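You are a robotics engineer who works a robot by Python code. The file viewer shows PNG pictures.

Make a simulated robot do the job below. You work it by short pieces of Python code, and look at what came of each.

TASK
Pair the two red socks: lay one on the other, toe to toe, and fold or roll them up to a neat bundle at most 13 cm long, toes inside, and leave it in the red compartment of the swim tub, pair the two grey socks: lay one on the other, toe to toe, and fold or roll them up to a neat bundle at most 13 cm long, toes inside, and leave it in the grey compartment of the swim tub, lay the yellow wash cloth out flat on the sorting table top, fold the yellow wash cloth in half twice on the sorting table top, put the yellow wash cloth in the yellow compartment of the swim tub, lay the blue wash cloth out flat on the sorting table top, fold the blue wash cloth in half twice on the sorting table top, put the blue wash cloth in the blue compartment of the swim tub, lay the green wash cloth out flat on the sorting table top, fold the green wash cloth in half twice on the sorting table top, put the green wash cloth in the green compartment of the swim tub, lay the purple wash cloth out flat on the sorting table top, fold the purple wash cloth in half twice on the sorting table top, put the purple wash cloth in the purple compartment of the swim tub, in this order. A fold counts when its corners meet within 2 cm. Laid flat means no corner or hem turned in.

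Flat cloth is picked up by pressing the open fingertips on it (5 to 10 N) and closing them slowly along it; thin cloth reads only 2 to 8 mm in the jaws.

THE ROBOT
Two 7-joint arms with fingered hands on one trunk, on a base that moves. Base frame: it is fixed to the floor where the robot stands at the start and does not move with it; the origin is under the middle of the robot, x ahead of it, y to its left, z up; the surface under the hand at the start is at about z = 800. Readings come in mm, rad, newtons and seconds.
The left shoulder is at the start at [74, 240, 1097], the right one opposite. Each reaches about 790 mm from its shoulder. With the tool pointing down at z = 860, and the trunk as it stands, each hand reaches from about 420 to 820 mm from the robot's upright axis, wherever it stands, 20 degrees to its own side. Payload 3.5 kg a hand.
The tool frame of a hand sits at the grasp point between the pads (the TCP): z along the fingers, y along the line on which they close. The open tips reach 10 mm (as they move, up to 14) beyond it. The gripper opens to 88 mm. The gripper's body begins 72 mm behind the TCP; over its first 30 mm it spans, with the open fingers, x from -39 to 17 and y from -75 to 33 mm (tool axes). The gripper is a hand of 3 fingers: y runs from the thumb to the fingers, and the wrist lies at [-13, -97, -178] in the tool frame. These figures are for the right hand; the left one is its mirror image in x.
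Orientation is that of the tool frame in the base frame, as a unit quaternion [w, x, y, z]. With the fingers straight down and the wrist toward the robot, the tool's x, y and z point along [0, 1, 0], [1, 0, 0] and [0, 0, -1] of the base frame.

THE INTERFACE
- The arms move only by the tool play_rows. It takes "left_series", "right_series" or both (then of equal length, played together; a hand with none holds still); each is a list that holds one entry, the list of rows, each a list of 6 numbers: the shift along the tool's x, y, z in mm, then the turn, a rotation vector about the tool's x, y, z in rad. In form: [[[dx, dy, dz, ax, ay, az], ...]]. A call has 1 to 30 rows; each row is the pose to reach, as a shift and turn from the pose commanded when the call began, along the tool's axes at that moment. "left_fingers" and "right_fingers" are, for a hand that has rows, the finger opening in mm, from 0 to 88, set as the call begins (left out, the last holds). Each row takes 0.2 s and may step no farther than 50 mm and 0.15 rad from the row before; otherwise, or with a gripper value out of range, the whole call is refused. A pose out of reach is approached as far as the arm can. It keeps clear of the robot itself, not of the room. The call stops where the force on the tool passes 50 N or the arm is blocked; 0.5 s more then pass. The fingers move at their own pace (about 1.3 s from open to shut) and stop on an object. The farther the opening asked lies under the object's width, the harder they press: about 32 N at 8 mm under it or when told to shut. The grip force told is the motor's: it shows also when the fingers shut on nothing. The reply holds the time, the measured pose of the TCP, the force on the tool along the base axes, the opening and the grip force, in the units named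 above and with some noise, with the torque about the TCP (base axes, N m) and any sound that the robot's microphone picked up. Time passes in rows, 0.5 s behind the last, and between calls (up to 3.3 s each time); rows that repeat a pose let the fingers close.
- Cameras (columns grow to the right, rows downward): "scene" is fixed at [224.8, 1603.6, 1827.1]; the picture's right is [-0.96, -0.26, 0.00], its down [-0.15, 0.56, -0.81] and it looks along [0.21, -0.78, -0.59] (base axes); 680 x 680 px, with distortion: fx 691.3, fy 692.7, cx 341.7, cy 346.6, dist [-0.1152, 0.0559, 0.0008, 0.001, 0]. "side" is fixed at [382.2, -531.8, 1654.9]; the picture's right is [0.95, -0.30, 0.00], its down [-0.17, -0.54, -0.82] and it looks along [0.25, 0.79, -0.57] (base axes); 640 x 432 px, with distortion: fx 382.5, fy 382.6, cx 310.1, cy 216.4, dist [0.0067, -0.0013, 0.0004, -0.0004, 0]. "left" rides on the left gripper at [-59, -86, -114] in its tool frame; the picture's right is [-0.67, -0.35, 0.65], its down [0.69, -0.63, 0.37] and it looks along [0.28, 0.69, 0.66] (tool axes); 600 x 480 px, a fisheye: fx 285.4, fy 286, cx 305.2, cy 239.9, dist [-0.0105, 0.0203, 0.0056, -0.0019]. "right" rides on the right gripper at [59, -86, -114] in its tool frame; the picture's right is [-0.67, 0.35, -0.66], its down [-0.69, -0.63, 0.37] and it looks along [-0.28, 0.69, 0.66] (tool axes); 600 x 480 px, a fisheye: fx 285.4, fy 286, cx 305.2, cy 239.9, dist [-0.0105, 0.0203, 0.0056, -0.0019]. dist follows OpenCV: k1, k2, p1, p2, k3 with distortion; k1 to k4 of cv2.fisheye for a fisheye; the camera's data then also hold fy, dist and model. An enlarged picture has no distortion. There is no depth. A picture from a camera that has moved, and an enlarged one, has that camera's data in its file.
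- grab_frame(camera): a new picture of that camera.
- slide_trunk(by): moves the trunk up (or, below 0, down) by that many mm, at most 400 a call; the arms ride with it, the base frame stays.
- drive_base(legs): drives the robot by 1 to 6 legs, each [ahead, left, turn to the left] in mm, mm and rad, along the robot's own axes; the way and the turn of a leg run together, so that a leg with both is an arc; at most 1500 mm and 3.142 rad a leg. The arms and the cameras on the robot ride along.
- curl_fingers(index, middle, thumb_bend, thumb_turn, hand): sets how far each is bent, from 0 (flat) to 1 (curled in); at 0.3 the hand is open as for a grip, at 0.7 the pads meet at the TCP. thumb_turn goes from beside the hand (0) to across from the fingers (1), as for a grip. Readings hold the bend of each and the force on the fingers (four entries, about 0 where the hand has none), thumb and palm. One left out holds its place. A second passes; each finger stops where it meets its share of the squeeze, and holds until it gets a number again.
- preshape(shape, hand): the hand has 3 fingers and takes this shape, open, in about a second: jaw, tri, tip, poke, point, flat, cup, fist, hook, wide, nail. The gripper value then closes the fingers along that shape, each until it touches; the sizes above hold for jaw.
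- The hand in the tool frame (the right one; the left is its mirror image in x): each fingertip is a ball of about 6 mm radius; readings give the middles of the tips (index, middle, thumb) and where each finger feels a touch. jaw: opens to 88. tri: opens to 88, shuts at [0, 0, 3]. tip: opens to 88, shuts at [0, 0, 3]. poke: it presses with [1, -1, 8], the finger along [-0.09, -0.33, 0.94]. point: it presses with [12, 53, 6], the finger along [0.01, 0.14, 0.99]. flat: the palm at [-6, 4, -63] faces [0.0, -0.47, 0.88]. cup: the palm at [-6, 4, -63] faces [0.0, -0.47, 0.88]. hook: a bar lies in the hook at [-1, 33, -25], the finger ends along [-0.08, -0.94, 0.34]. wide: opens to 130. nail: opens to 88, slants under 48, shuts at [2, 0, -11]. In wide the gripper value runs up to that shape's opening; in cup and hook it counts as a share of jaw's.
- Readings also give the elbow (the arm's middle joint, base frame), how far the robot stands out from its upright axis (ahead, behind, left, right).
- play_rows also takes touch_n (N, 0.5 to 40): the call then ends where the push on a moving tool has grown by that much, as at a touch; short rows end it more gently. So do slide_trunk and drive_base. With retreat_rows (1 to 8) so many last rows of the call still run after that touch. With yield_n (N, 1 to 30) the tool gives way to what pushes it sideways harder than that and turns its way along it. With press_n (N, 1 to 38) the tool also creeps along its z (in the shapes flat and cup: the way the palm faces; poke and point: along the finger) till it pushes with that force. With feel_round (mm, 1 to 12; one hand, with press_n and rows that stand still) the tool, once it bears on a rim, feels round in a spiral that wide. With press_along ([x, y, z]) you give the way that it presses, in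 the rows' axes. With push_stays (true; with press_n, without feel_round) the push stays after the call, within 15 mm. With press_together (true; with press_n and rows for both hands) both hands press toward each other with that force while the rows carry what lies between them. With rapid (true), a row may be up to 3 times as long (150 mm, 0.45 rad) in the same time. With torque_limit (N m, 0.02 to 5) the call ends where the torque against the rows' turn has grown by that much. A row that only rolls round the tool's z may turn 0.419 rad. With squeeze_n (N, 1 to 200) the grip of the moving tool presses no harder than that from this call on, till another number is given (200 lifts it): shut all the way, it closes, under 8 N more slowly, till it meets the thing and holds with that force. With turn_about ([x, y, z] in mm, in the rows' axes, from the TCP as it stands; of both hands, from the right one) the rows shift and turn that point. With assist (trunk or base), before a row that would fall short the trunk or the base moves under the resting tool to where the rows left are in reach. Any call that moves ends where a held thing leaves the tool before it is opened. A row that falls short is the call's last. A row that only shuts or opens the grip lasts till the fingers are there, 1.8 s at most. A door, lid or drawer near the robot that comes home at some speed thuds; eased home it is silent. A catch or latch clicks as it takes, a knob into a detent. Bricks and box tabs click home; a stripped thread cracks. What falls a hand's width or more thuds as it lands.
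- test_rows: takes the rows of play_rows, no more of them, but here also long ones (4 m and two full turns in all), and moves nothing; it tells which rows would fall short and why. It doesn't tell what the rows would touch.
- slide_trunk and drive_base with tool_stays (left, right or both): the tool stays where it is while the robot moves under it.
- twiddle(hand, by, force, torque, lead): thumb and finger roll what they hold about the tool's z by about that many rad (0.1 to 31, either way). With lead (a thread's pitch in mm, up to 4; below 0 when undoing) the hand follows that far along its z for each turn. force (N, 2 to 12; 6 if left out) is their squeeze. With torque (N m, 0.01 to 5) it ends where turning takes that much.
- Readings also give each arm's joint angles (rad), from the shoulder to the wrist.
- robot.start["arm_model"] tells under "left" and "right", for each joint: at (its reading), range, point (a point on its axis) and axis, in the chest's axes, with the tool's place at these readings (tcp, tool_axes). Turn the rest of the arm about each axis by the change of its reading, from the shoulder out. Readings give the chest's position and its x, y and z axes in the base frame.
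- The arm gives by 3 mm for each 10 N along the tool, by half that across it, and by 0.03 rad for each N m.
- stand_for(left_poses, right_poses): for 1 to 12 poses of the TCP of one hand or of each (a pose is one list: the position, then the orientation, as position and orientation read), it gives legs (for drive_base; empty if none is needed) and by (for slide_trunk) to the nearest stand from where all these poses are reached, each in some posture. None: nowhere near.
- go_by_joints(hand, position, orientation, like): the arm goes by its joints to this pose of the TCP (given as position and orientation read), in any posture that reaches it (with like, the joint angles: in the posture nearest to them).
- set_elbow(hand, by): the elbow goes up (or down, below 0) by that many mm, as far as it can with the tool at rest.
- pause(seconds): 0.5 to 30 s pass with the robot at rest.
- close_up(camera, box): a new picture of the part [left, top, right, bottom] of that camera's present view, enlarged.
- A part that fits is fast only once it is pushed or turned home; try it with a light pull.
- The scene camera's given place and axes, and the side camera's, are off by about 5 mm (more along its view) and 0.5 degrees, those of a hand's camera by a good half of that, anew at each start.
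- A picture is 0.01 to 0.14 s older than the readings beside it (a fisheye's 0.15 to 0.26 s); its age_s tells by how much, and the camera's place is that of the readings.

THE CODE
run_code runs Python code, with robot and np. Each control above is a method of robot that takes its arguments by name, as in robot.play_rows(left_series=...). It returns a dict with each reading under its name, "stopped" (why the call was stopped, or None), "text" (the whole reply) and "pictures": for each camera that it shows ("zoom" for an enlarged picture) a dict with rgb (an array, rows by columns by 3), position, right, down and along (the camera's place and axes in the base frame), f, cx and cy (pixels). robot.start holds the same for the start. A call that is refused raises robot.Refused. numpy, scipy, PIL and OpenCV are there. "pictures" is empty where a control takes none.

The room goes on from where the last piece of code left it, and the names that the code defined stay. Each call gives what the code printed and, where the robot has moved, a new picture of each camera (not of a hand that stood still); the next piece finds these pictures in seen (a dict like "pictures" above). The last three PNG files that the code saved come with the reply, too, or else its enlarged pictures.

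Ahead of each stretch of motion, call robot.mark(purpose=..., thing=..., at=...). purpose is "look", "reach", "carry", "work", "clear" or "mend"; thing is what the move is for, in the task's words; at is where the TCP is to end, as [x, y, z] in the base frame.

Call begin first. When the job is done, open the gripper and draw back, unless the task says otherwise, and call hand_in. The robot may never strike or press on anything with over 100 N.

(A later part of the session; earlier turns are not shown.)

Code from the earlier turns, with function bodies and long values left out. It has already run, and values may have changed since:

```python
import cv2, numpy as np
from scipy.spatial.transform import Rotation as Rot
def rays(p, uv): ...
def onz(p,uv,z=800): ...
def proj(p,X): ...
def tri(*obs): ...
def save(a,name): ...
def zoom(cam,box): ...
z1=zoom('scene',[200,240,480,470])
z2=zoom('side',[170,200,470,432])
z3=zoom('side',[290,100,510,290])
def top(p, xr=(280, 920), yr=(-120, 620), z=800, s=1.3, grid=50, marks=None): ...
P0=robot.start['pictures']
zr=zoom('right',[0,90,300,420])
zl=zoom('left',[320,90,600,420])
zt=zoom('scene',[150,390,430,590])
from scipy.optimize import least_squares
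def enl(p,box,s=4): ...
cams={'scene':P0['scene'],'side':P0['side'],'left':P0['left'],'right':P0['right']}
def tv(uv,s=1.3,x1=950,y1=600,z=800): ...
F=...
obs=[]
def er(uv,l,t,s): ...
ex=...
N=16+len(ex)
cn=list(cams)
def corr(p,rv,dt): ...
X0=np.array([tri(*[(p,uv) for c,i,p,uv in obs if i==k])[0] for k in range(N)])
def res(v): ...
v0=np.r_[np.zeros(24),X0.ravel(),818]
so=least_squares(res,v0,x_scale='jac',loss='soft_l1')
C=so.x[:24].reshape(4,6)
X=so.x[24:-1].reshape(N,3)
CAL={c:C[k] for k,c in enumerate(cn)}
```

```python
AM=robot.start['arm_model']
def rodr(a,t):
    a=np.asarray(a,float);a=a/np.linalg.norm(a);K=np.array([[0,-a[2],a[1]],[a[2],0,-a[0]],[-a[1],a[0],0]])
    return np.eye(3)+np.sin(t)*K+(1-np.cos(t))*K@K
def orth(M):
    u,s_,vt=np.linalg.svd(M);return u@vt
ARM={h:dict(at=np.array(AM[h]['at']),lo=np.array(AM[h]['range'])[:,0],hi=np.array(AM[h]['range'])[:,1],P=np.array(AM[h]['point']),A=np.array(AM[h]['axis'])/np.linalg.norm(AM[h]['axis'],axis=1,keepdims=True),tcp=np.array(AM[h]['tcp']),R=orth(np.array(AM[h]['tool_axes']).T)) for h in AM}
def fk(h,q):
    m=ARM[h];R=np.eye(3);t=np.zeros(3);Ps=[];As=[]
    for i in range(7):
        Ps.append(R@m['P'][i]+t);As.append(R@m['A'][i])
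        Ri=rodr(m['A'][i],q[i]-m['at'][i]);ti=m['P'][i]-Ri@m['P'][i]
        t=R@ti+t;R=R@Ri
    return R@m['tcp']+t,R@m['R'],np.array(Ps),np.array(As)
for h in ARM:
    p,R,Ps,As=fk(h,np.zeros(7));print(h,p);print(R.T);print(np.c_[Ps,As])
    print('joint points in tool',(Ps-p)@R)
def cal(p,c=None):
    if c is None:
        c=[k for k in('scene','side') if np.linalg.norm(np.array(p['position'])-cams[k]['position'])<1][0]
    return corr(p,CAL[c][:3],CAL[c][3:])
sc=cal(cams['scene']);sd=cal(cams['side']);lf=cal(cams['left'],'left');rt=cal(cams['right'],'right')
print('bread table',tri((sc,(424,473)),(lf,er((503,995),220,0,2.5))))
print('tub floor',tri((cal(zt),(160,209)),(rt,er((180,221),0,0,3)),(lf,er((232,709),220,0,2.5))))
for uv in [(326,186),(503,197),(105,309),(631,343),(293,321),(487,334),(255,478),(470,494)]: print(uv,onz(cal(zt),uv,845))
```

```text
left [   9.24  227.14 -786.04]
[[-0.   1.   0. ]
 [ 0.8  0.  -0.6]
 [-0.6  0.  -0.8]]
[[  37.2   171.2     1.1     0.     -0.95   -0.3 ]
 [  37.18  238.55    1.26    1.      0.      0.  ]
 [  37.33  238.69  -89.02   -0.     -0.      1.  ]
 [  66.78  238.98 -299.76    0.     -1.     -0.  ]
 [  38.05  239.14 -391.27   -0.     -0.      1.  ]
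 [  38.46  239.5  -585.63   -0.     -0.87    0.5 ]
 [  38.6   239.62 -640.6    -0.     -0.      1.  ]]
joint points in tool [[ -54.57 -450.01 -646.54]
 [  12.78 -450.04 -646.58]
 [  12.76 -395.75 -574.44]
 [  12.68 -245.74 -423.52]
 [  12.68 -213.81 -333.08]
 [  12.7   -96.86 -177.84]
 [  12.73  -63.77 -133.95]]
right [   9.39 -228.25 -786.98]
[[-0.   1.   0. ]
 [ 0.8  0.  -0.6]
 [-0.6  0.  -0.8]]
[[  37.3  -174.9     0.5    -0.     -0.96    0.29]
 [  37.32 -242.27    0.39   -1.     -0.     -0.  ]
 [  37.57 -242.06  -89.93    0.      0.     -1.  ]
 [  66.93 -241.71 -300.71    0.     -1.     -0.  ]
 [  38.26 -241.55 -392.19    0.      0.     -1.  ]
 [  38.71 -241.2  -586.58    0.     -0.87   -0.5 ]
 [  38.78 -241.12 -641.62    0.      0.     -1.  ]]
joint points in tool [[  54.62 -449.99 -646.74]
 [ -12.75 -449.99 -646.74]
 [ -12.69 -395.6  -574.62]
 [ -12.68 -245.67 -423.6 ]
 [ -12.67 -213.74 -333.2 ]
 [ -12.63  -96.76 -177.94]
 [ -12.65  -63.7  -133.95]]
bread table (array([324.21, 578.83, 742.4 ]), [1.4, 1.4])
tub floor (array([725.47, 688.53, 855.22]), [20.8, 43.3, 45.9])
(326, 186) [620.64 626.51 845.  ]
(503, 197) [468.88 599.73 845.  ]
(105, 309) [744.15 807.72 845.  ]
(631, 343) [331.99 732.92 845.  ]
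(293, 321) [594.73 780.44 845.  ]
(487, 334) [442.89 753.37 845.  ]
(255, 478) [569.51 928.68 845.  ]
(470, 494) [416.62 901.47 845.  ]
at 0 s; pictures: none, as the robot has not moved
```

```python
print('tub floor',tri((cal(zt),(160,209)),(rt,er((246,274),0,0,3)),(lf,er((232,709),220,0,2.5))))
print(tri((cal(zt),(629,239)),(lf,er((447,972),220,0,2.5))))
print('bread table',onz(sc,(612,482),742),onz(sc,(422,680),742))
def Rdown(yaw,tilt=0,roll=0):
    # yaw (deg): heading of tool y (thumb->fingers); tilt>0: fingers point toward tool +y (wrist lower, behind); roll about tool y
    a=np.radians(yaw);y=np.array([np.cos(a),np.sin(a),0]);z=np.array([0,0,-1.]);x=np.cross(y,z)
    return np.c_[x,y,z]@rodr([1,0,0],-np.radians(tilt))@rodr([0,1,0],np.radians(roll))
def q2R(q): return Rot.from_quat([q[1],q[2],q[3],q[0]]).as_matrix()
def R2q(R): x,y,z,w=Rot.from_matrix(R).as_quat();return [float(w),float(x),float(y),float(z)]
CH0=np.array(robot.start['chest position'])-[-1,1.2,0];CR0=orth(np.array(robot.start['chest axes']).T)
def chest(stand,dz=0):
    Rz=rodr([0,0,1],np.radians(stand[2]));return Rz@CH0+[stand[0],stand[1],dz],Rz@CR0
def ik(h,p,R,ch,q0,it=60,null=0.0,qn=None):
    m=ARM[h];pc=ch[1].T@(np.array(p)-ch[0]);Rc=ch[1].T@R;q=np.array(q0,float)
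    for k in range(it):
        t,Rt,Ps,As=fk(h,q);e=np.r_[(pc-t)/300,Rot.from_matrix(Rc@Rt.T).as_rotvec()]
        J=np.r_[np.cross(As,t-Ps).T/300,As.T]
        Ji=J.T@np.linalg.inv(J@J.T+1e-3*np.eye(6))
        dq=Ji@e
        if null and k<it-10:
            mid=(m['lo']+m['hi'])/2;hw=(m['hi']-m['lo'])/2;u=(q-mid)/hw
            g=-(u**3/hw) if qn is None else (qn-q)
            dq+=null*(np.eye(7)-Ji@J)@g
        n=np.abs(dq).max()
        if n>.3:dq*=.3/n
        q=np.clip(q+dq,m['lo'],m['hi'])
        if not null and np.linalg.norm(e)<3e-4:break
    t,Rt,Ps,As=fk(h,q)
    err=np.linalg.norm(pc-t)+300*np.linalg.norm(Rot.from_matrix(Rc@Rt.T).as_rotvec())
    return q,err,(ch[1]@Ps.T).T+ch[0]
def margin(h,q): return float(np.min(np.minimum(q-ARM[h]['lo'],ARM[h]['hi']-q)))
rng=np.random.default_rng(0)
def sols(h,p,R,ch,n=14):
    out=[]
    for i in range(n):
        q,e,Ps=ik(h,p,R,ch,rng.uniform(ARM[h]['lo'],ARM[h]['hi'])*.8,it=60,null=.3)
        if e<2 and not any(np.abs(q-o[0]).max()<.4 for o in out): out.append((q,Ps))
    return out
ch=chest((-80,180,9.6))
for h,p,yaw in [('left',(520,400,805),9.6),('right',(560,140,805),9.6),('left',(620,380,805),-60),('right',(370,100,805),80)]:
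    print(h,p,yaw)
    for q,Ps in sols(h,p,Rdown(yaw),ch): print('  ',q,round(margin(h,q),2),'elbow',Ps[3].round())
```

```text
tub floor (array([756.99, 665.48, 816.23]), [5.8, 6.1, 7.8])
(array([360.76, 588.96, 813.03]), [1.9, 1.9])
bread table [-67.15 503.96 742.  ] [ 248.45 1032.43  742.  ]
left (520, 400, 805) 9.6
   [ 1.65  0.78 -1.73  1.5  -2.51  1.04 -1.96] 0.35 elbow [ 236.  574. 1110.]
   [ 0.88  0.24 -0.3   1.47  0.68 -1.74  1.05] 0.64 elbow [168. 489. 885.]
   [ 1.07  0.59 -0.79  1.49  0.97 -1.56  1.38] 0.99 elbow [192. 567. 956.]
   [ 1.4   0.77 -1.34  1.5   1.13 -1.27  1.61] 1.01 elbow [ 219.  589. 1048.]
right (560, 140, 805) 9.6
   [ 1.51  0.86 -1.54  1.55 -2.6   1.12 -2.1 ] 0.26 elbow [ 339. -125. 1084.]
   [ 0.88  0.42 -0.42  1.53  0.82 -1.7   1.14] 0.82 elbow [268. -79. 900.]
   [ 1.3   0.82 -1.21  1.55  1.1  -1.3   1.53] 0.97 elbow [ 326. -134. 1032.]
left (620, 380, 805) -60
right (370, 100, 805) 80
   [0.45 0.05 0.14 2.07 2.78 2.59 1.23] 0.09 elbow [138. -35. 812.]
   [ 1.17  1.28 -1.3   2.1   1.61 -0.74  0.01] 0.41 elbow [ 263. -250. 1074.]
   [ 0.57  0.87 -0.45  2.07 -2.35  1.48  2.35] 0.44 elbow [ 202. -225.  918.]
   [ 2.02  1.09 -2.4   2.08  0.39 -0.01  1.15] 0.17 elbow [ 309. -162. 1212.]
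   [ 0.66  1.   -0.6   2.08  1.64 -1.29  0.05] 0.43 elbow [ 217. -242.  954.]
at 0 s; pictures: none, as the robot has not moved
```

```python
TH=np.radians(9.6);TO=np.array([313.5,192.7,0]);RT=rodr([0,0,1],TH)
def T2B(p): p=np.array(p,float);return p@RT.T+TO
def B2T(p): return (np.array(p,float)-TO)@RT
print(B2T(X))
za=zoom('scene',[300,300,413,413]); zb=zoom('scene',[380,300,493,413]); zc=zoom('scene',[205,335,318,448])
```

```text
[[ 317.64  191.33  804.1 ]
 [ 346.45  137.26  804.36]
 [  27.31  181.37  802.26]
 [   9.62  149.14  803.35]
 [ 319.5    57.18  803.93]
 [ 345.26    2.91  803.99]
 [  29.39   63.99  802.29]
 [   9.83   32.04  803.48]
 [ 315.94  -57.71  804.22]
 [ 345.9  -110.54  804.38]
 [  26.96  -71.24  802.39]
 [   9.64 -103.6   803.15]
 [ 318.05 -190.54  803.58]
 [ 345.26 -244.47  804.49]
 [  28.61 -188.72  801.98]
 [   9.28 -221.16  802.68]
 [   0.09  356.61  799.25]
 [  -0.13 -356.63  800.65]
 [ 523.07 -337.45  799.01]
 [ 526.47  343.04  794.44]
 [ 533.14  367.17  846.39]
 [ 104.53  364.61  846.82]
 [ 103.86  684.27  846.66]
 [ 533.41  686.24  846.48]
 [ 524.52 -337.19 1184.05]
 [ 525.22  342.8  1184.2 ]]
at 0 s; pictures: 008_zoom.png, 009_zoom.png, 010_zoom.png
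```

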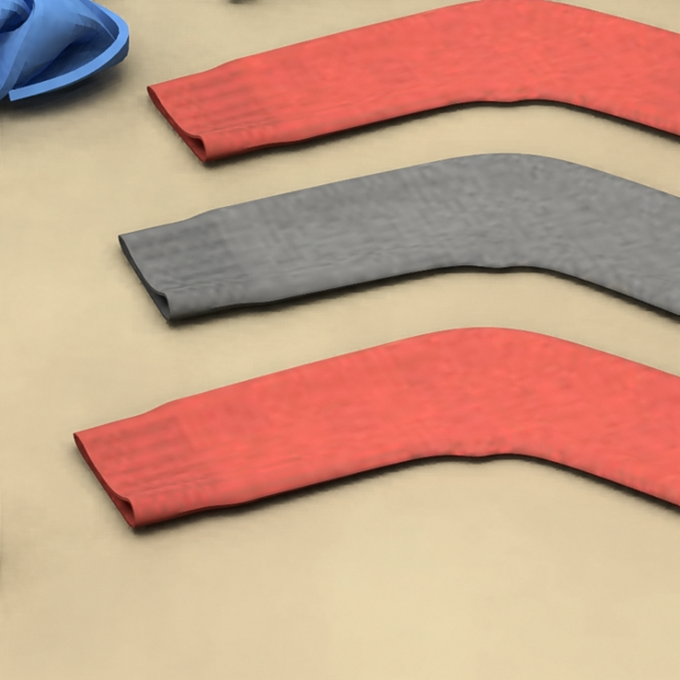

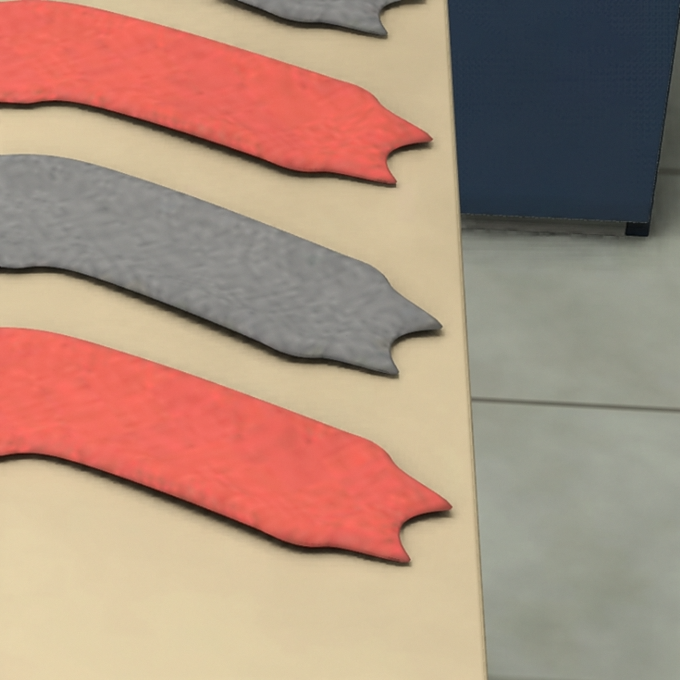

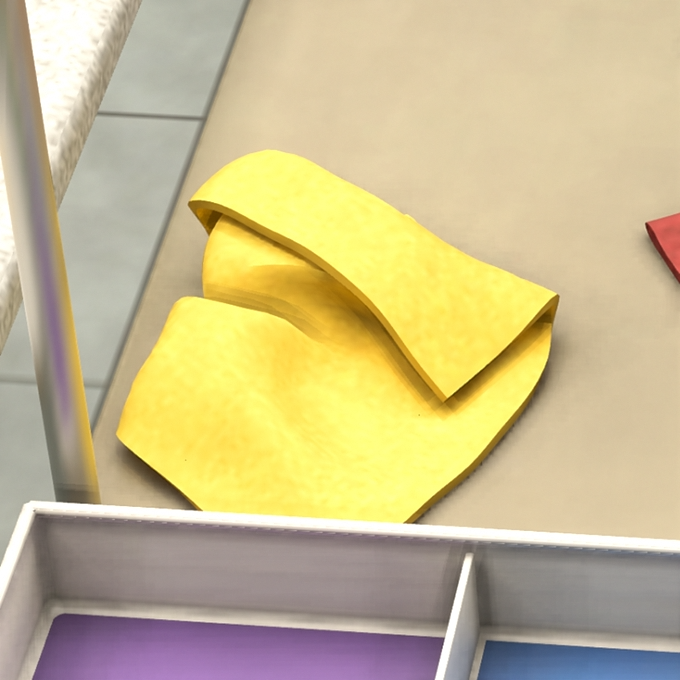

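```python
def chestT(st,dz=0): # stand in table frame (X,Y,heading deg)
    return chest(st,dz)
QN=np.array([1.3,0.7,-1.1,1.5,1.1,-1.35,1.5])
def yawrange(h,p,ch,tilt=0,mg=.12):
    out=[]
    for sgn in(-1,1):
        q=QN.copy();last=None
        y0=-10 if h=='left' else 10
        for yaw in range(y0,sgn*181,sgn*10):
            q,e,Ps=ik(h,p,Rdown(yaw,tilt),ch,q,it=30,null=.3)
            if e>2 or margin(h,q)<mg:
                if last is None and abs(yaw-y0)<70: continue
                break
            last=yaw
        out.append(last)
    return out
import time;t0=time.time()
for dz in(0,80):
  ch=chestT((-360,0,0),dz);print('dz',dz)
  for Xx in(400,320,200,50):
    print(Xx,[(Y,yawrange('left',(Xx,Y,805),ch)) for Y in(300,160,0,-90,-220)])
print(time.time()-t0)
```

```text
dz 0
400 [(300, [None, 20]), (160, [-10, 10]), (0, [None, None]), (-90, [None, None]), (-220, [None, None])]
320 [(300, [-60, 90]), (160, [-70, 70]), (0, [-60, 30]), (-90, [-30, -10]), (-220, [None, None])]
200 [(300, [-180, 60]), (160, [-180, 50]), (0, [-130, 60]), (-90, [-110, 60]), (-220, [-70, -10])]
50 [(300, [-180, 0]), (160, [-180, 50]), (0, [-180, 10]), (-90, [-180, 10]), (-220, [-140, 10])]
dz 80
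400 [(300, [None, None]), (160, [None, None]), (0, [None, None]), (-90, [None, None]), (-220, [None, None])]
320 [(300, [-40, 70]), (160, [-60, 60]), (0, [-40, 10]), (-90, [None, None]), (-220, [None, None])]
200 [(300, [-120, 140]), (160, [-140, 90]), (0, [-120, 80]), (-90, [-100, 40]), (-220, [None, None])]
50 [(300, [-180, 90]), (160, [-180, 70]), (0, [-180, 40]), (-90, [-180, 20]), (-220, [-120, -10])]
8.252004861831665
at 0 s; pictures: none, as the robot has not moved
```

```python
def best(h,p,R,ch,q0=None):
    q,e,Ps=ik(h,p,R,ch,QN if q0 is None else q0,it=45,null=.3)
    return q,e,Ps
keys=[('right',(305,-100,805),28),('right',(305,150,810),28),('left',(50,-95,805),-23),('left',(50,155,805),-23),('left',(50,155,805),-113),('left',(165,605,830),0),('left',(165,605,900),0),('left',(200,90,820),-90),
      ('right',(305,-232,805),28),('left',(50,-213,805),-23),('left',(50,-213,805),-60),('left',(165,445,830),0)]
for st in[(-335,70,0),(-335,40,0),(-360,70,0),(-320,20,0),(-341,-20,0)]:
    ch=chestT(st);o=[]
    for h,p,yaw in keys:
        q,e,Ps=best(h,p,Rdown(yaw),ch);o.append('%.2f%s'%(margin(h,q),'!' if e>2 else ''))
    print(st,o)
ch=chestT((-335,60,0))
for h,p,yaw in keys:
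    q,e,Ps=best(h,p,Rdown(yaw),ch);print(h,p,yaw,q,Ps[3].round(),Ps[5].round())
```

```text
(-335, 70, 0) ['1.11', '0.62', '0.50', '0.11', '0.54', '0.85', '0.72', '0.92', '1.21', '0.12', '0.28', '0.51']
(-335, 40, 0) ['1.12', '0.51', '0.58', '0.07', '0.52', '0.88', '0.75', '0.88', '1.17', '0.23', '0.38', '0.57']
(-360, 70, 0) ['1.18', '0.53', '0.51', '0.19', '0.64', '0.95', '0.83', '0.90', '1.11', '0.12', '0.28', '0.60']
(-320, 20, 0) ['1.05', '0.48', '0.57', '0.01', '0.46', '0.75', '0.59', '0.87', '1.06', '0.28', '0.44', '0.56']
(-341, -20, 0) ['1.04', '0.04!', '0.49', '0.06', '0.55', '0.75', '0.63', '0.79', '1.16', '0.42', '0.57', '0.74']
right (305, -100, 805) 28 [ 1.17  0.83 -0.98  1.4   1.33 -1.05  0.61] [  -2. -330. 1008.] [ 225. -157.  983.]
right (305, 150, 810) 28 [ 1.46  0.18 -1.1   0.9   1.14 -1.11  0.89] [  40. -124. 1016.] [225.  93. 988.]
left (50, -95, 805) -23 [ 1.33  0.12 -1.32  1.76  1.08 -1.91  2.03] [ 19. 237. 970.] [-34. -45. 983.]
left (50, 155, 805) -23 [ 0.86  0.9  -1.05  2.42  0.97 -1.74  1.67] [-66. 489. 954.] [-34. 205. 983.]
left (50, 155, 805) -113 [ 1.09  0.99 -1.09  1.98  2.08 -1.26 -0.59] [ -34.  492. 1013.] [100. 239. 983.]
left (165, 605, 830) 0 [ 0.59  1.71 -0.83  1.54  1.86 -0.55  0.17] [-192.  593. 1127.] [  68.  618. 1008.]
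left (165, 605, 900) 0 [ 0.68  1.84 -0.83  1.59  2.02 -0.67  0.17] [-203.  589. 1167.] [  68.  618. 1078.]
left (200, 90, 820) -90 [ 1.21  0.64 -0.95  1.42  1.96 -1.33 -0.37] [ 17. 397. 994.] [213. 187. 998.]
right (305, -232, 805) 28 [ 1.05  1.03 -0.87  1.32  1.6  -0.97  0.2 ] [ -43. -385. 1019.] [ 225. -289.  983.]
left (50, -213, 805) -23 [ 1.55 -0.24 -1.37  1.19  1.09 -1.64  1.92] [ -14.  122. 1013.] [ -34. -163.  983.]
left (50, -213, 805) -60 [ 1.52 -0.09 -1.35  1.28  1.13 -1.17  1.08] [  11.  163. 1011.] [  13. -123.  983.]
left (165, 445, 830) 0 [ 0.72  1.6  -0.84  1.99  1.17 -0.87  1.15] [-168.  589. 1107.] [  68.  458. 1008.]
at 0 s; pictures: none, as the robot has not moved
```

```python
from scipy.interpolate import PchipInterpolator, CubicSpline
R00=Rdown(0)
def eul(R):
    a=Rot.from_matrix(R00.T@R).as_euler('ZXY',degrees=True);return np.array([-a[0],-a[1],a[2]])
LAST={'r':robot.start};CMD={};LOG=[]
def meas(h,r=None):
    r=r or LAST['r'];return B2T(r[h+'_position']),RT.T@q2R(r[h+'_orientation'])
def stand(r=None):
    r=r or LAST['r'];x,y,a=r['robot x, y, heading'];p=B2T([x,y,0]);return np.array([p[0],p[1],np.degrees(a)-9.6])
def chestnow(r=None):
    r=r or LAST['r'];return B2T(r['chest position']),RT.T@orth(np.array(r['chest axes']).T)
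def upd(r,exp=None,quiet=False,hands=('left','right')):
    LAST['r']=r;LOG.append({k:v for k,v in r.items() if k!='pictures'})
    for h in('left','right'):
        p,R=meas(h,r);e=(exp or {}).get(h,CMD.get(h))
        if e is None: CMD[h]=(p,R);continue
        f=RT.T@np.array(r[h+'_ft_force']);fz=f@R[:,2]
        pc=p-((.3*fz*R[:,2]+.15*(f-fz*R[:,2])) if np.linalg.norm(f)>2.5 else 0)
        CMD[h]=(e[0] if np.linalg.norm(e[0]-pc)<1.8 else pc, e[1] if Rot.from_matrix(e[1].T@R).magnitude()<(.014 if np.linalg.norm(f)<2.5 else .05) else R)
    if not quiet: show(r,hands)
    return r
def show(r=None,hands=('left','right')):
    r=r or LAST['r']
    print('t',r['time_s'],'stopped:',r['stopped'])
    for h in hands:
        p,R=meas(h,r);print(' ',h[0].upper(),p.round(1),eul(R).round(1),'F',(RT.T@np.array(r[h+'_ft_force'])).round(1),'open',r[h+'_opening'],'grip',r[h+'_finger_force'],'q',np.array(r[h+'_joint angles']))
    ex=[l for l in r['text'].split('\n') if l and not any(l.startswith(k) for k in('time_s','left_','right_','trunk travel','robot x','stands out','chest '))]
    if ex: print('  >',' | '.join(ex))
upd(robot.start,quiet=True)
def pose(h):
    p,R=CMD[h];return np.r_[p,eul(R)]
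def full(w,prev):
    w=list(w)+list(prev[len(w):]);return np.array([prev[i] if w[i] is None else w[i] for i in range(6)],float)
def plan(W,v=38,w=.12,n=None,lin=False):
    K={}
    for h,L in W.items():
        k=[pose(h)]
        for x in L: k.append(full(x,k[-1]))
        k=np.array(k)
        k[0,3]+=360*np.round((k[1,3]-k[0,3])/360)
        K[h]=k
    d=np.max([np.maximum(np.linalg.norm(np.diff(k[:,:3],axis=0),axis=1)/v,np.radians(np.linalg.norm(np.diff(k[:,3:],axis=0),axis=1))/w) for k in K.values()],axis=0)+1e-3
    s=np.r_[0,np.cumsum(d)]
    n0=n or max(2,int(np.ceil(s[-1]+(0 if lin else 1.5))))
    while True:
        if lin or n0<4: u=np.arange(1,n0+1)/n0
        else:
            vel=np.minimum(1,np.minimum(np.arange(n0)+.7,n0-.4-np.arange(n0))/2.);u=np.cumsum(vel)/vel.sum()
        out={h:PchipInterpolator(s,k)(u*s[-1]) for h,k in K.items()};ok=True
        for h,P in out.items():
            A=np.r_[K[h][:1],P];Rs=[Rdown(*a[3:]) for a in A]
            if np.linalg.norm(np.diff(A[:,:3],axis=0),axis=1).max()>49 or max(Rot.from_matrix(a.T@b).magnitude() for a,b in zip(Rs,Rs[1:]))>.147: ok=False
        if ok: return out
        n0+=1
def torows(h,P):
    p0,R0=CMD[h]
    return [[float(x) for x in np.r_[R0.T@(a[:3]-p0),Rot.from_matrix(R0.T@Rdown(*a[3:])).as_rotvec()]] for a in P]
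def play(P,lf=None,rf=None,quiet=False,**kw):
    n=len(next(iter(P.values())))
    for i in range(0,n,30):
        a={h+'_series':[torows(h,p[i:i+30])] for h,p in P.items()}
        if lf is not None and 'left' in P:a['left_fingers']=lf
        if rf is not None and 'right' in P:a['right_fingers']=rf
        r=robot.play_rows(**a,**kw)
        upd(r,{h:(p[i:i+30][-1][:3].copy(),Rdown(*p[i:i+30][-1][3:])) for h,p in P.items()},quiet,tuple(P))
        if r['stopped']:break
    return r
def WW(L,R): return {h:x for h,x in(('left',L),('right',R)) if x is not None}
def move(L=None,R=None,v=38,w=.12,n=None,lin=False,hold=0,**kw):
    P=plan(WW(L,R),v,w,n,lin)
    if hold:P={h:np.r_[p,np.repeat(p[-1:],hold,0)] for h,p in P.items()}
    return play(P,**kw)
def test(L=None,R=None,v=38,w=.12):
    P=plan(WW(L,R),v,w);n=len(next(iter(P.values())))
    idx=np.unique(np.linspace(0,n-1,min(n,30)).round().astype(int))
    r=robot.test_rows(**{h+'_series':[torows(h,p[idx])] for h,p in P.items()});print(n,'rows:',r['text'][:700]);return r
def mark(purpose,thing,at): robot.mark(purpose=purpose,thing=thing,at=[round(float(x),1) for x in T2B(at[:3])])
def drive(Xs,Ys,hd,**kw):
    s=stand();th=np.radians(hd-s[2]);d=rodr([0,0,1],-np.radians(s[2]))[:2,:2]@np.array([Xs-s[0],Ys-s[1]])
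    V=np.eye(2) if abs(th)<1e-4 else np.array([[np.sin(th),-(1-np.cos(th))],[1-np.cos(th),np.sin(th)]])/th
    l=np.linalg.solve(V,d);r=robot.drive_base(legs=[[float(l[0]),float(l[1]),float(th)]],**kw);CMD.clear();upd(r);print('stand',stand());return r
print(stand(),pose('left'),pose('right'))
mark('reach','red socks',(305,-100,880))
drive(-352,50,0)
```

```text
[-342.03 -136.37   -9.6 ] [  69.57  205.68 1315.4    -9.6    -0.      0.  ] [  64.32 -153.98 1347.9    -9.6    -0.08   -0.08]
t 2.1 stopped: None
  L [   0.3  453.6 1315.7] [-0.3 -0.1 -0.1] F [-0.9 -0.9  0.6] open 87.6 grip 0.1 q [ 0.34  2.09  0.84  1.49  2.84 -2.38  1.27]
  R [  51.6   99.  1348.1] [-0.2 -0.2 -0.1] F [ 0.3 -0.4  0.2] open 87.5 grip 0.0 q [ 2.86  0.61 -1.57  1.14 -1.84  2.1  -2.73]
stand [-348.22   50.68   -0.32]
at 2 s; pictures: scene, right, left, side
```

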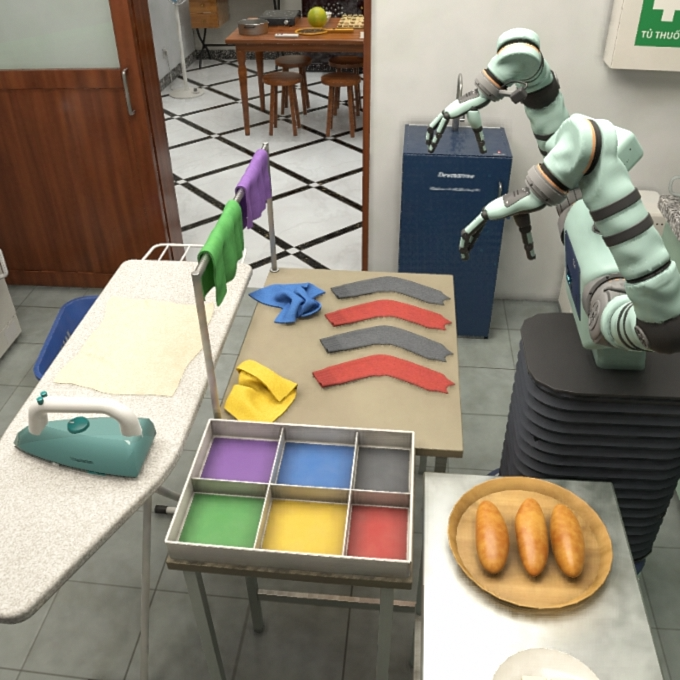

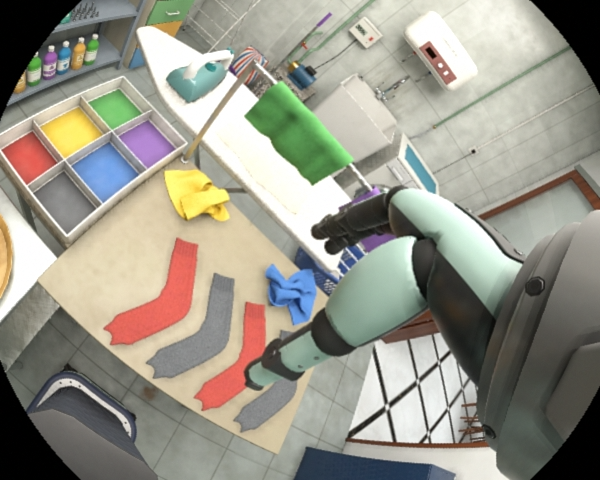

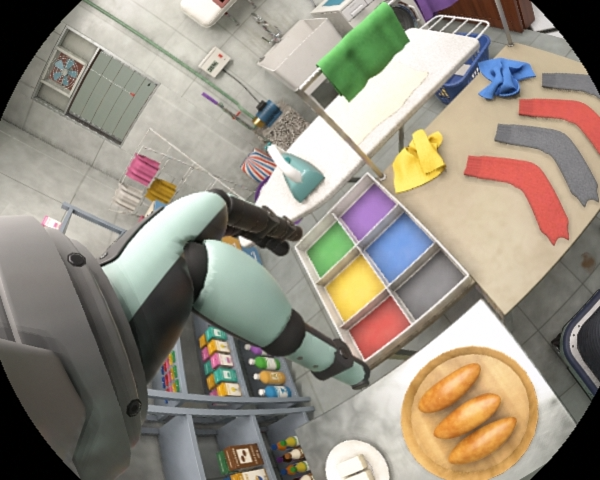

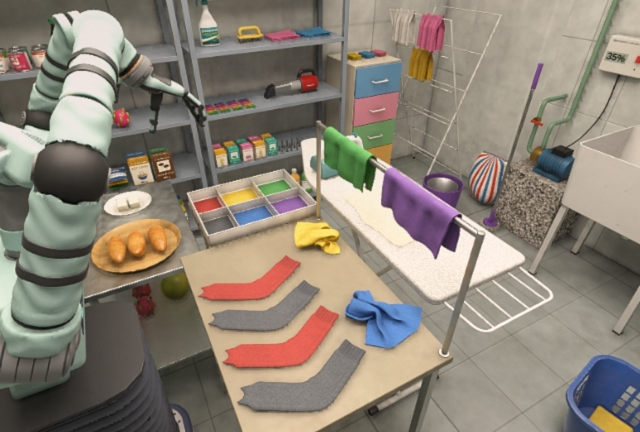

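```python
def toT(p,c=None):
    q=dict(cal(p,c));q['position']=B2T(q['position'])
    for k in('right','down','along'):q[k]=RT.T@q[k]
    return q
def G(c): return toT(robot.grab_frame(camera=c)['pictures'][c],c)
def Z(c,xr,yr,zr=(800,830)):
    base=toT(cams[c],c);u=proj(base,[[x,y,z] for x in xr for y in yr for z in zr]);H,W=cams[c]['rgb'].shape[:2]
    l,t=u.min(0)-3;r,b=u.max(0)+3
    return toT(zoom(c,[max(0,l),max(0,t),min(W,r),min(H,b)]),c)
def views(xr,yr,z=803,cs=('scene','side'),s=None,grid=50,marks=None,name='a.png'):
    s=s or min(3,760/(yr[1]-yr[0]),900/(xr[1]-xr[0]));ims=[];ps={}
    for c in cs:
        p=Z(c,xr,yr) if c in('scene','side') else G(c);ps[c]=p
        ims.append(top(p,xr,yr,z,s,grid,marks))
    while len(ims)>2 and len(ims)%2: ims.append(ims[0]*0)
    im=np.concatenate(ims,1) if len(ims)<=2 else np.concatenate([np.concatenate(ims[i:i+2],1) for i in range(0,len(ims),2)],0)
    save(im,name);print('scale',s);return ps
V0=views((-20,400),(-320,240),cs=('scene','side','right','left'))
ch=chestnow()
tg={'right':((308,-98,880),28),'left':((55,-98,880),-100)}
QL={}
for h,(p,yaw) in tg.items():
    q,e,Ps=best(h,p,Rdown(yaw),ch);QL[h]=q;print(h,q,e)
    q0=np.array(LAST['r'][h+'_joint angles'])
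    for u in np.linspace(0,1,9):
        t,R,Ps,As=fk(h,q0+(q-q0)*u);print('   ',(ch[1]@t+ch[0]).round(),(ch[1]@Ps[3]+ch[0]).round(),(ch[1]@R[:,2]).round(2))
test(R=[(308,-98,880,28,0,0)]);test(L=[(55,-98,880,-100,0,0)])
```

```text
scale 1.3571428571428572
right [ 1.31  0.81 -0.93  1.35  1.47 -1.21  0.62] 2.334556572586071e-13
    [  48.   98. 1351.] [-135. -158. 1403.] [-0.  0. -1.]
    [  65.  161. 1315.] [ -86. -172. 1373.] [-0.27  0.42 -0.87]
    [  77.  212. 1323.] [ -44. -189. 1335.] [-0.47  0.79 -0.4 ]
    [ 126.  223. 1360.] [ -11. -209. 1291.] [-0.32  0.91  0.26]
    [ 224.  183. 1373.] [  12. -230. 1242.] [0.22 0.71 0.67]
    [ 336.  105. 1313.] [  24. -253. 1191.] [0.81 0.32 0.5 ]
    [ 403.   18. 1178.] [  26. -277. 1139.] [ 0.99 -0.02 -0.13]
    [ 391.  -53. 1015.] [  17. -301. 1089.] [ 0.64 -0.12 -0.76]
    [308. -98. 880.] [  -2. -325. 1042.] [ 0.  0. -1.]
left [ 1.48  0.35 -1.14  1.59  1.82 -1.24  0.05] 4.907164925384081e-13
    [  -3.  454. 1319.] [-252.  541. 1265.] [ 0.  0. -1.]
    [  35.  496. 1252.] [-236.  570. 1206.] [-0.03 -0.17 -0.99]
    [  84.  498. 1173.] [-203.  581. 1147.] [-0.09 -0.3  -0.95]
    [ 137.  453. 1095.] [-158.  571. 1094.] [-0.16 -0.36 -0.92]
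    [ 180.  366. 1029.] [-106.  540. 1052.] [-0.24 -0.37 -0.9 ]
    [199. 248. 979.] [ -54.  491. 1026.] [-0.28 -0.3  -0.91]
    [183. 119. 943.] [  -9.  428. 1016.] [-0.27 -0.2  -0.94]
    [133.  -3. 913.] [  21.  354. 1020.] [-0.17 -0.08 -0.98]
    [ 55. -98. 880.] [  33.  277. 1034.] [-0.  0. -1.]
17 rows: every row is in reach
right fingertips at the last pose, as now bent (base frame): [[668.0, 180.0, 879.0], [677.0, 170.0, 878.0], [593.0, 116.0, 880.0]]
21 rows: left hand would fall short: row 14, 15, 16, 17, 18, 19, 20, 21 (row 14: joint 2 at its end (1 is at the shoulder); short by 19.0 mm and 0.052 rad; another posture of the arm reaches the last pose; with assist the robot looks for a place from which the rows are in reach)
left fingertips at the last pose, as now bent (base frame): [[377.0, 55.0, 880.0], [391.0, 54.0, 879.0], [383.0, 154.0, 881.0]]
at 2 s; pictures: scene, side, a.png
```

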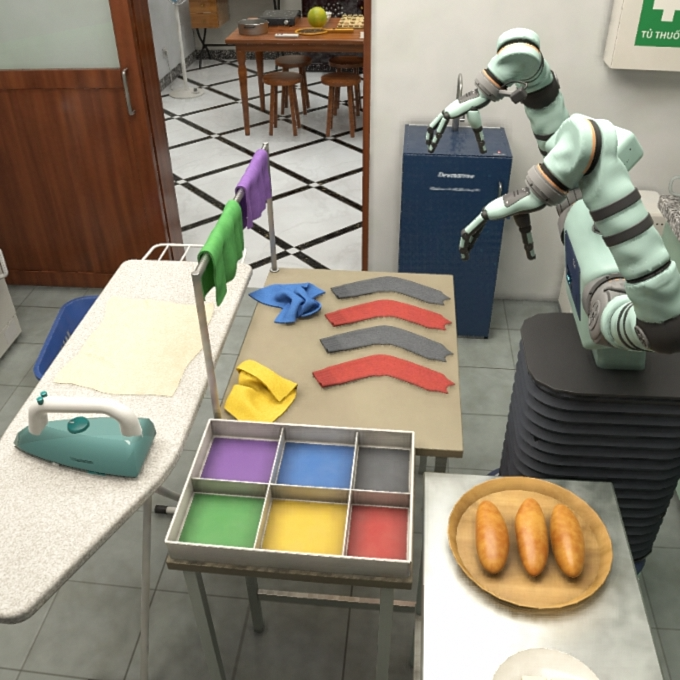

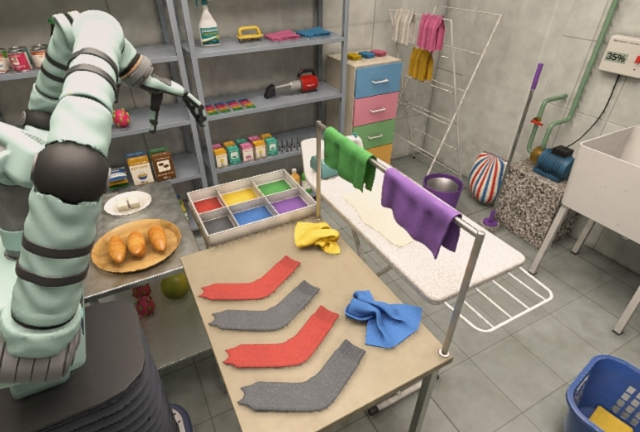

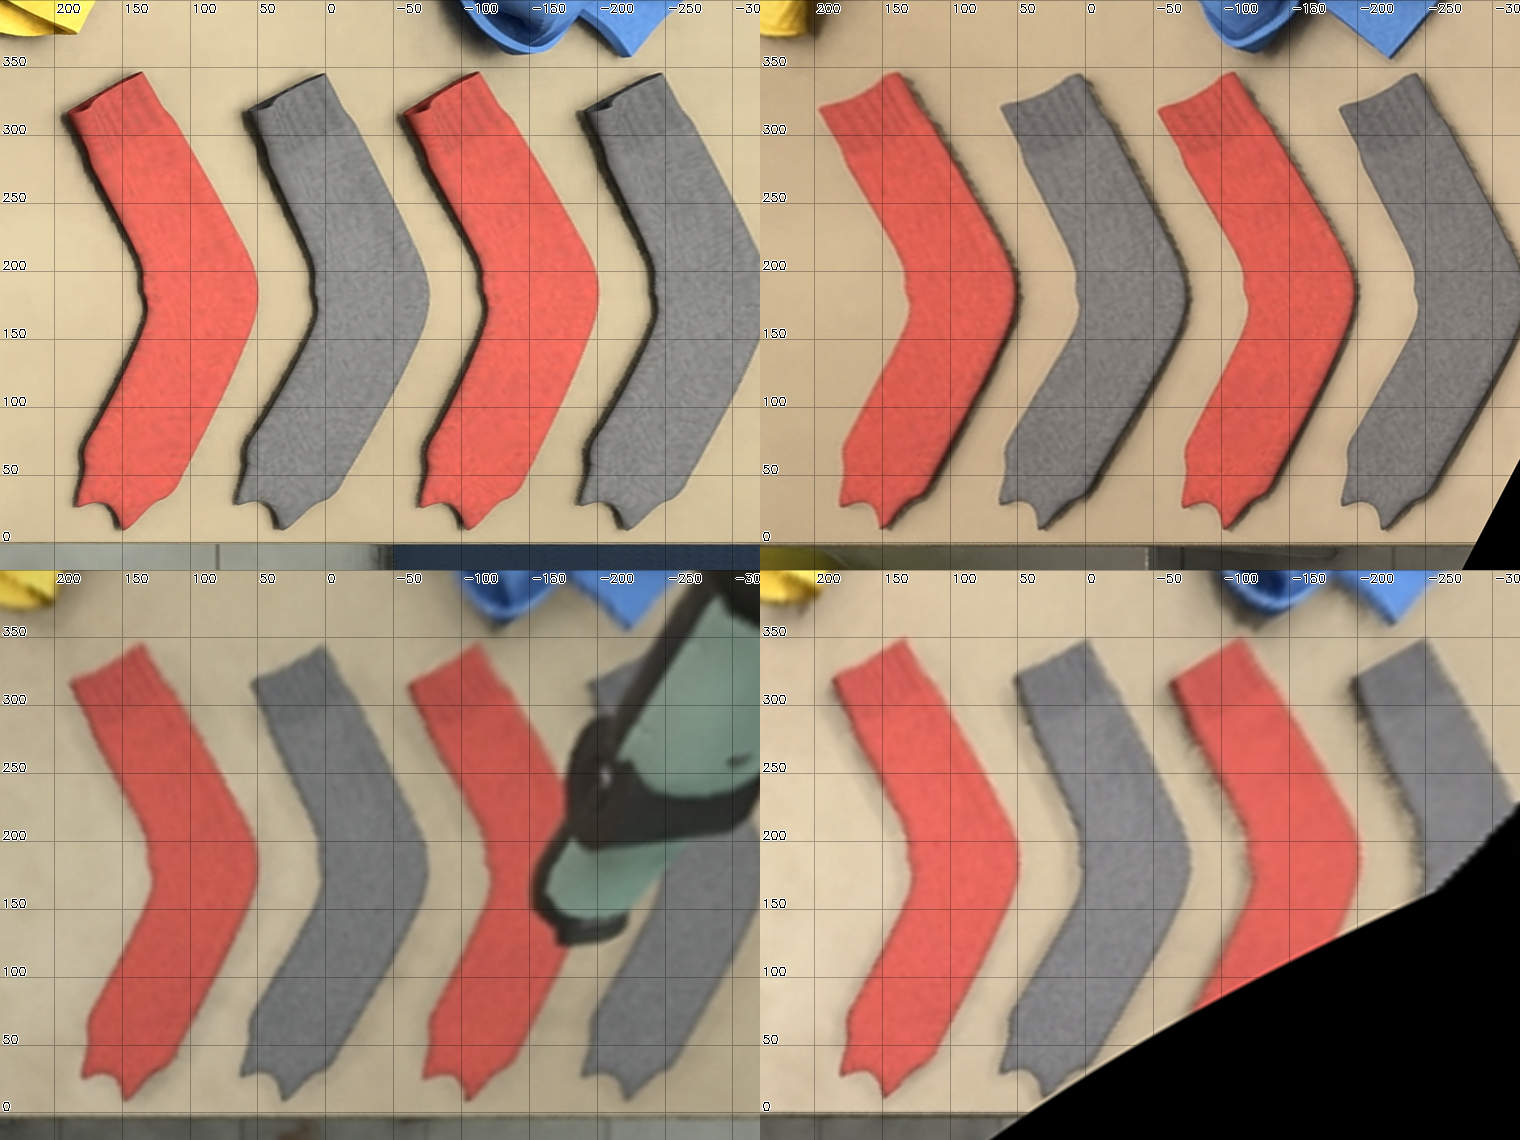

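```python
def goj(h,w,like=None):
    w=full(w,np.zeros(6));R=Rdown(*w[3:])
    if like is None: like=best(h,w[:3],R,chestnow())[0]
    r=robot.go_by_joints(hand=h,position=[float(x) for x in T2B(w[:3])],orientation=R2q(RT@R),like=[float(x) for x in like])
    return upd(r,{h:(w[:3],R)},hands=(h,))
mark('reach','red sock, cuff',(300,-101,806))
goj('right',(300,-101,875,28))
mark('reach','red sock, toe',(55,-105,806))
goj('left',(55,-105,875,-112))
```

```text
t 6.1 stopped: None
  R [ 299.8 -101.1  873.9] [27.9  0.1 -0.1] F [ 0.1 -1.  -0.6] open 87.6 grip 0.1 q [ 1.28  0.84 -0.93  1.41  1.45 -1.21  0.65]
t 9.8 stopped: None
  L [  54.9 -104.5  874.8] [-111.9    0.3   -0.2] F [-0.1 -0.2  0.7] open 87.7 grip 0.0 q [ 1.47  0.29 -1.11  1.49  1.98 -1.35 -0.2 ]
at 10 s; pictures: scene, right, left, side
```

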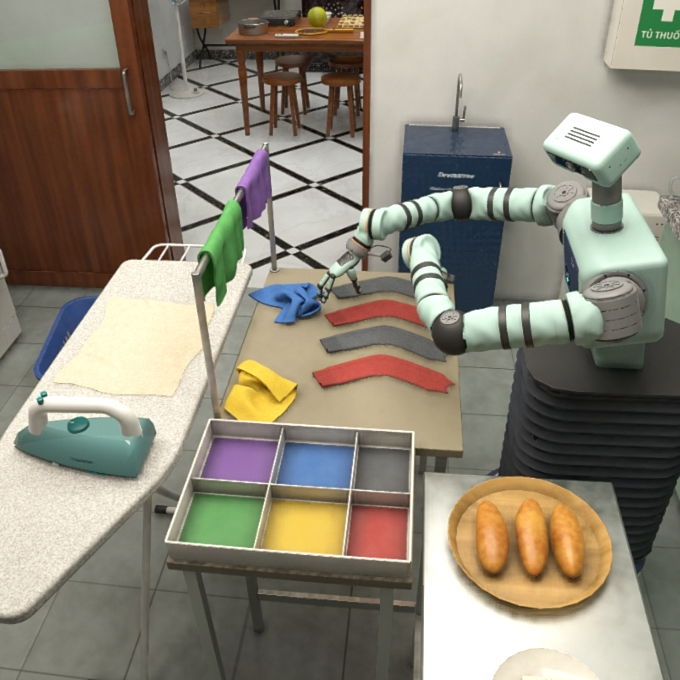

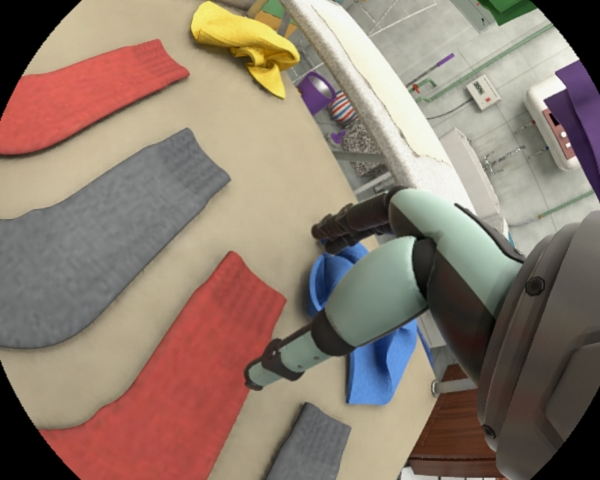

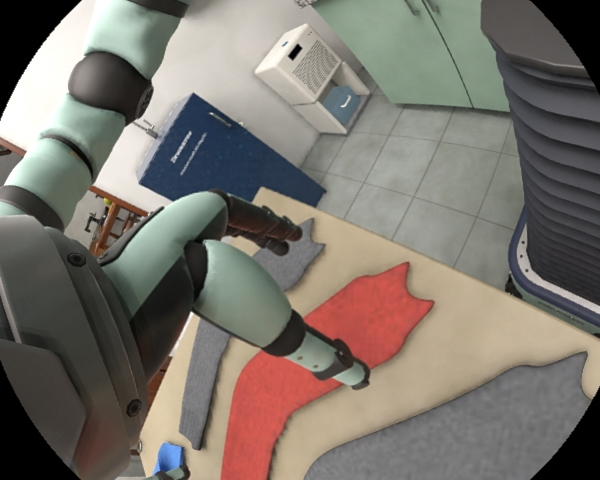

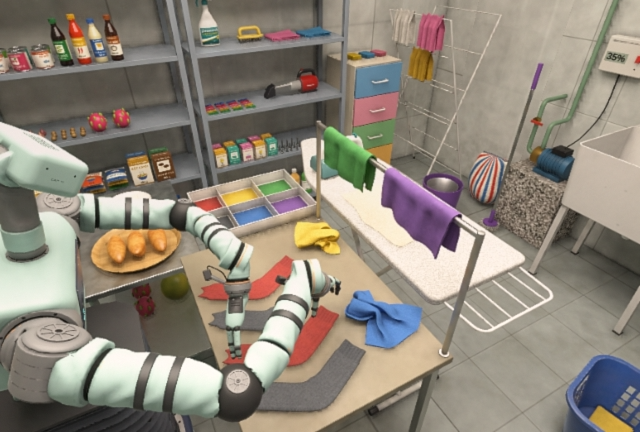

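```python
def tips(h):
    p,R=meas(h);return np.array(LAST['r'][h+'_fingertips'])@R.T+p
def press(hs,n=3,f=6,lf=None,rf=None,**kw):
    return play({h:np.repeat(pose(h)[None],n,0) for h in hs},lf=lf,rf=rf,press_n=f,**kw)
move(L=[(55,-105,820)],R=[(300,-101,820)],lf=40,rf=40,v=20)
print(LAST['r']['left_fingertips'],LAST['r']['right_fingertips'])
r=press(('left','right'),n=4,f=6)
print(r['text'])
print(tips('left'),tips('right'))
```

```text
t 11.9 stopped: None
  L [  55.6 -103.1  821.1] [-111.9    0.3   -0.2] F [ 0.6  0.6 -0.3] open 39.3 grip 0.1 q [ 1.37  0.25 -1.14  1.43  1.89 -1.29 -0.3 ]
  R [ 297.  -100.9  821.2] [27.9 -0.   0. ] F [0.1 0.2 0.7] open 39.6 grip 0.0 q [ 1.2   0.79 -0.95  1.39  1.34 -1.11  0.63]
  > left joints allow a turn about the tool's z of: [0.873, -2.269] | right joints allow a turn about the tool's z of: [1.92, -1.047]
[[-5.6, 24.8, 3.3], [9.4, 26.2, 3.0], [-0.6, -27.3, 2.9]] [[4.9, 26.1, 3.3], [-8.9, 26.1, 3.0], [0.5, -27.9, 3.0]]
t 13.0 stopped: None
  L [  54.6 -103.8  811.4] [-111.9    0.3   -0.2] F [0.4 0.  0.4] open 39.3 grip 0.0 q [ 1.35  0.25 -1.15  1.42  1.88 -1.28 -0.31]
  R [297.  -99.7 812.9] [27.9 -0.   0. ] F [0. 0. 0.] open 39.6 grip 0.1 q [ 1.19  0.78 -0.95  1.37  1.32 -1.09  0.62]
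  > left joints allow a turn about the tool's z of: [0.873, -2.269] | right joints allow a turn about the tool's z of: [1.92, -1.047]
time_s: 13.0
left_position: [384.6, 99.5, 811.4]
left_orientation: [0.002, 0.994, -0.107, -0.002]
left_ft_force: [0.4, 0.1, 0.4]
left_mean force: [0.12, 0.14, -0.13]
left_moment: [-0.01, -0.01, 0.01]
left_opening: 39.3
left_finger_force: 0.0
left_shape: jaw
left_bend: [0.52, 0.52, 0.53, 1.0]
left_finger forces: [0.1, 0.0, 0.0, 0.0, 0.0, 0.1]
left_fingertips: [[-5.6, 24.8, 3.3], [9.4, 26.2, 3.0], [-0.6, -27.3, 2.9]]
left_joint angles: [1.354, 0.246, -1.147, 1.417, 1.88, -1.283, -0.311]
left_elbow: [288.5, 449.4, 990.3]
right_position: [623.0, 143.9, 812.9]
right_orientation: [0.0, 0.442, 0.897, 0.0]
right_ft_force: [0.0, 0.0, 0.0]
right_mean force: [-0.1, -0.48, 0.13]
right_moment: [0.02, -0.01, 0.01]
right_opening: 39.6
right_finger_force: 0.1
right_shape: jaw
right_bend: [0.52, 0.52, 0.53, 1.0]
right_finger forces: [0.0, 0.1, 0.1, 0.0, 0.0, 0.0]
right_fingertips: [[4.9, 26.1, 3.3], [-8.9, 26.1, 3.0], [0.5, -27.9, 3.0]]
right_joint angles: [1.19, 0.782, -0.951, 1.368, 1.325, -1.094, 0.618]
right_elbow: [353.0, -135.6, 1007.7]
left joints allow a turn about the tool's z of: [0.873, -2.269]
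right joints allow a turn about the tool's z of: [1.92, -1.047]
trunk travel left (down, up): [-184.0, 271.0]
robot x, y, heading: [-38.2, 184.3, 0.161]
stands out: [705.0, 247.0, 302.0, 451.0]
chest position: [-8.1, 185.6, 1102.8]
chest axes: [[0.9673, 0.1594, -0.1974], [-0.1624, 0.9867, 0.0009], [0.1949, 0.0311, 0.9803]]
[[  40.1  -124.69  808.23]
 [  53.5  -131.58  808.48]
 [  64.17  -78.2   808.38]] [[ 317.79  -83.18  809.6 ]
 [ 324.26  -95.37  809.9 ]
 [ 272.14 -112.36  809.9 ]]
at 13 s; pictures: scene, right, left, side
```

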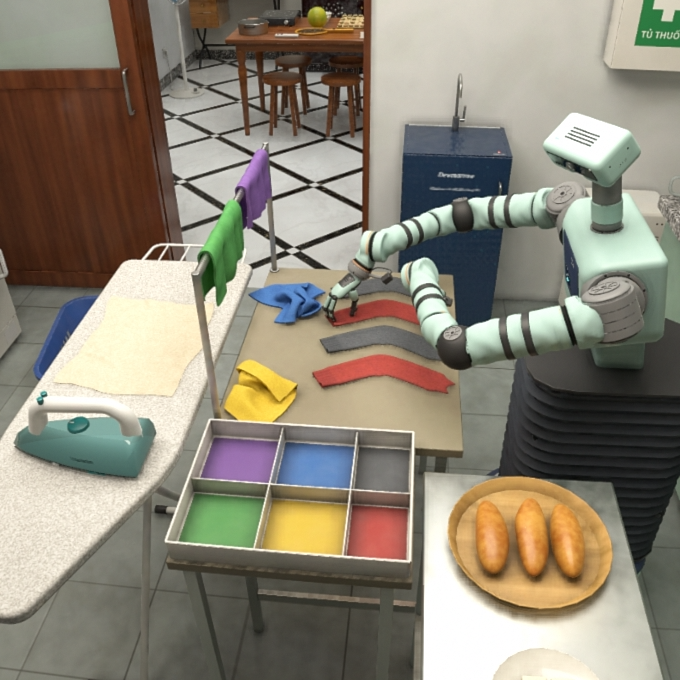

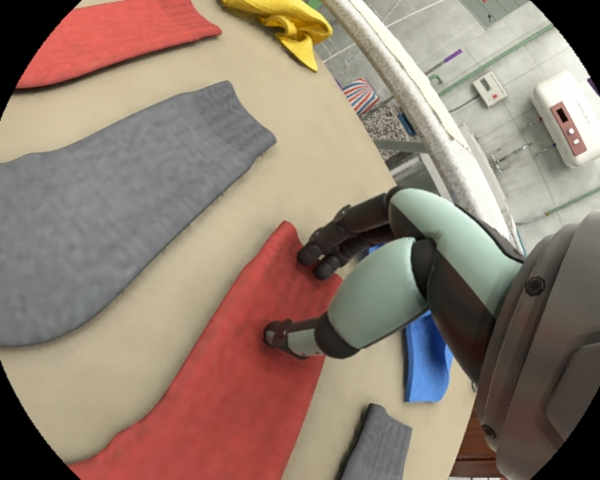

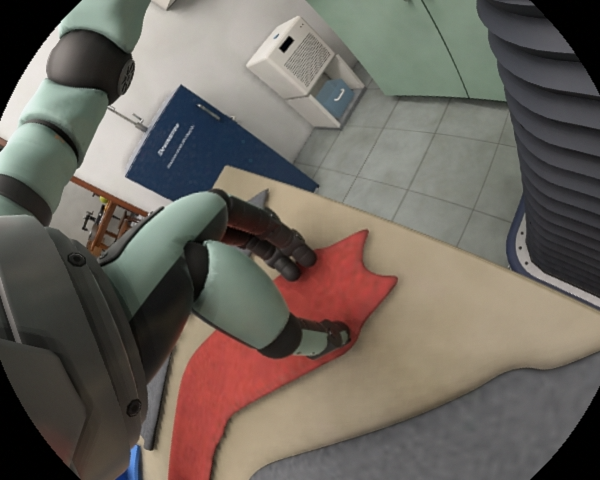

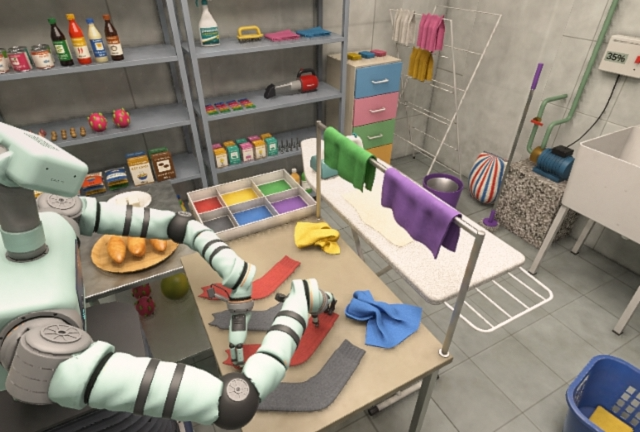

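```python
r=press(('left','right'),n=6,f=6)
print(r['left_mean force'],r['right_mean force'],r['left_finger forces'],r['right_finger forces'])
print(tips('left'),tips('right'))
```

```text
t 14.4 stopped: None
  L [  54.6 -103.9  810.9] [-111.8    0.5   -0.1] F [-0.7  0.7  5.9] open 39.3 grip 0.1 q [ 1.35  0.24 -1.15  1.41  1.88 -1.28 -0.32]
  R [297.  -99.4 812.5] [27.9  0.3 -0.3] F [-0.5 -0.2  7.2] open 40.0 grip 0.1 q [ 1.19  0.78 -0.95  1.36  1.32 -1.09  0.61]
  > left joints allow a turn about the tool's z of: [0.873, -2.269] | right joints allow a turn about the tool's z of: [1.92, -1.047]
[0.11, 0.31, 5.4] [-0.05, -0.47, 5.18] [0.0, 0.0, 0.1, 0.1, 0.0, 0.1] [0.0, 0.0, 0.0, 0.0, 0.0, 0.0]
[[  40.14 -126.42  807.82]
 [  53.72 -129.9   808.09]
 [  64.2   -78.31  807.78]] [[ 317.76  -82.87  809.29]
 [ 324.22  -95.06  809.66]
 [ 272.11 -112.05  809.37]]
at 15 s; pictures: scene, side
```

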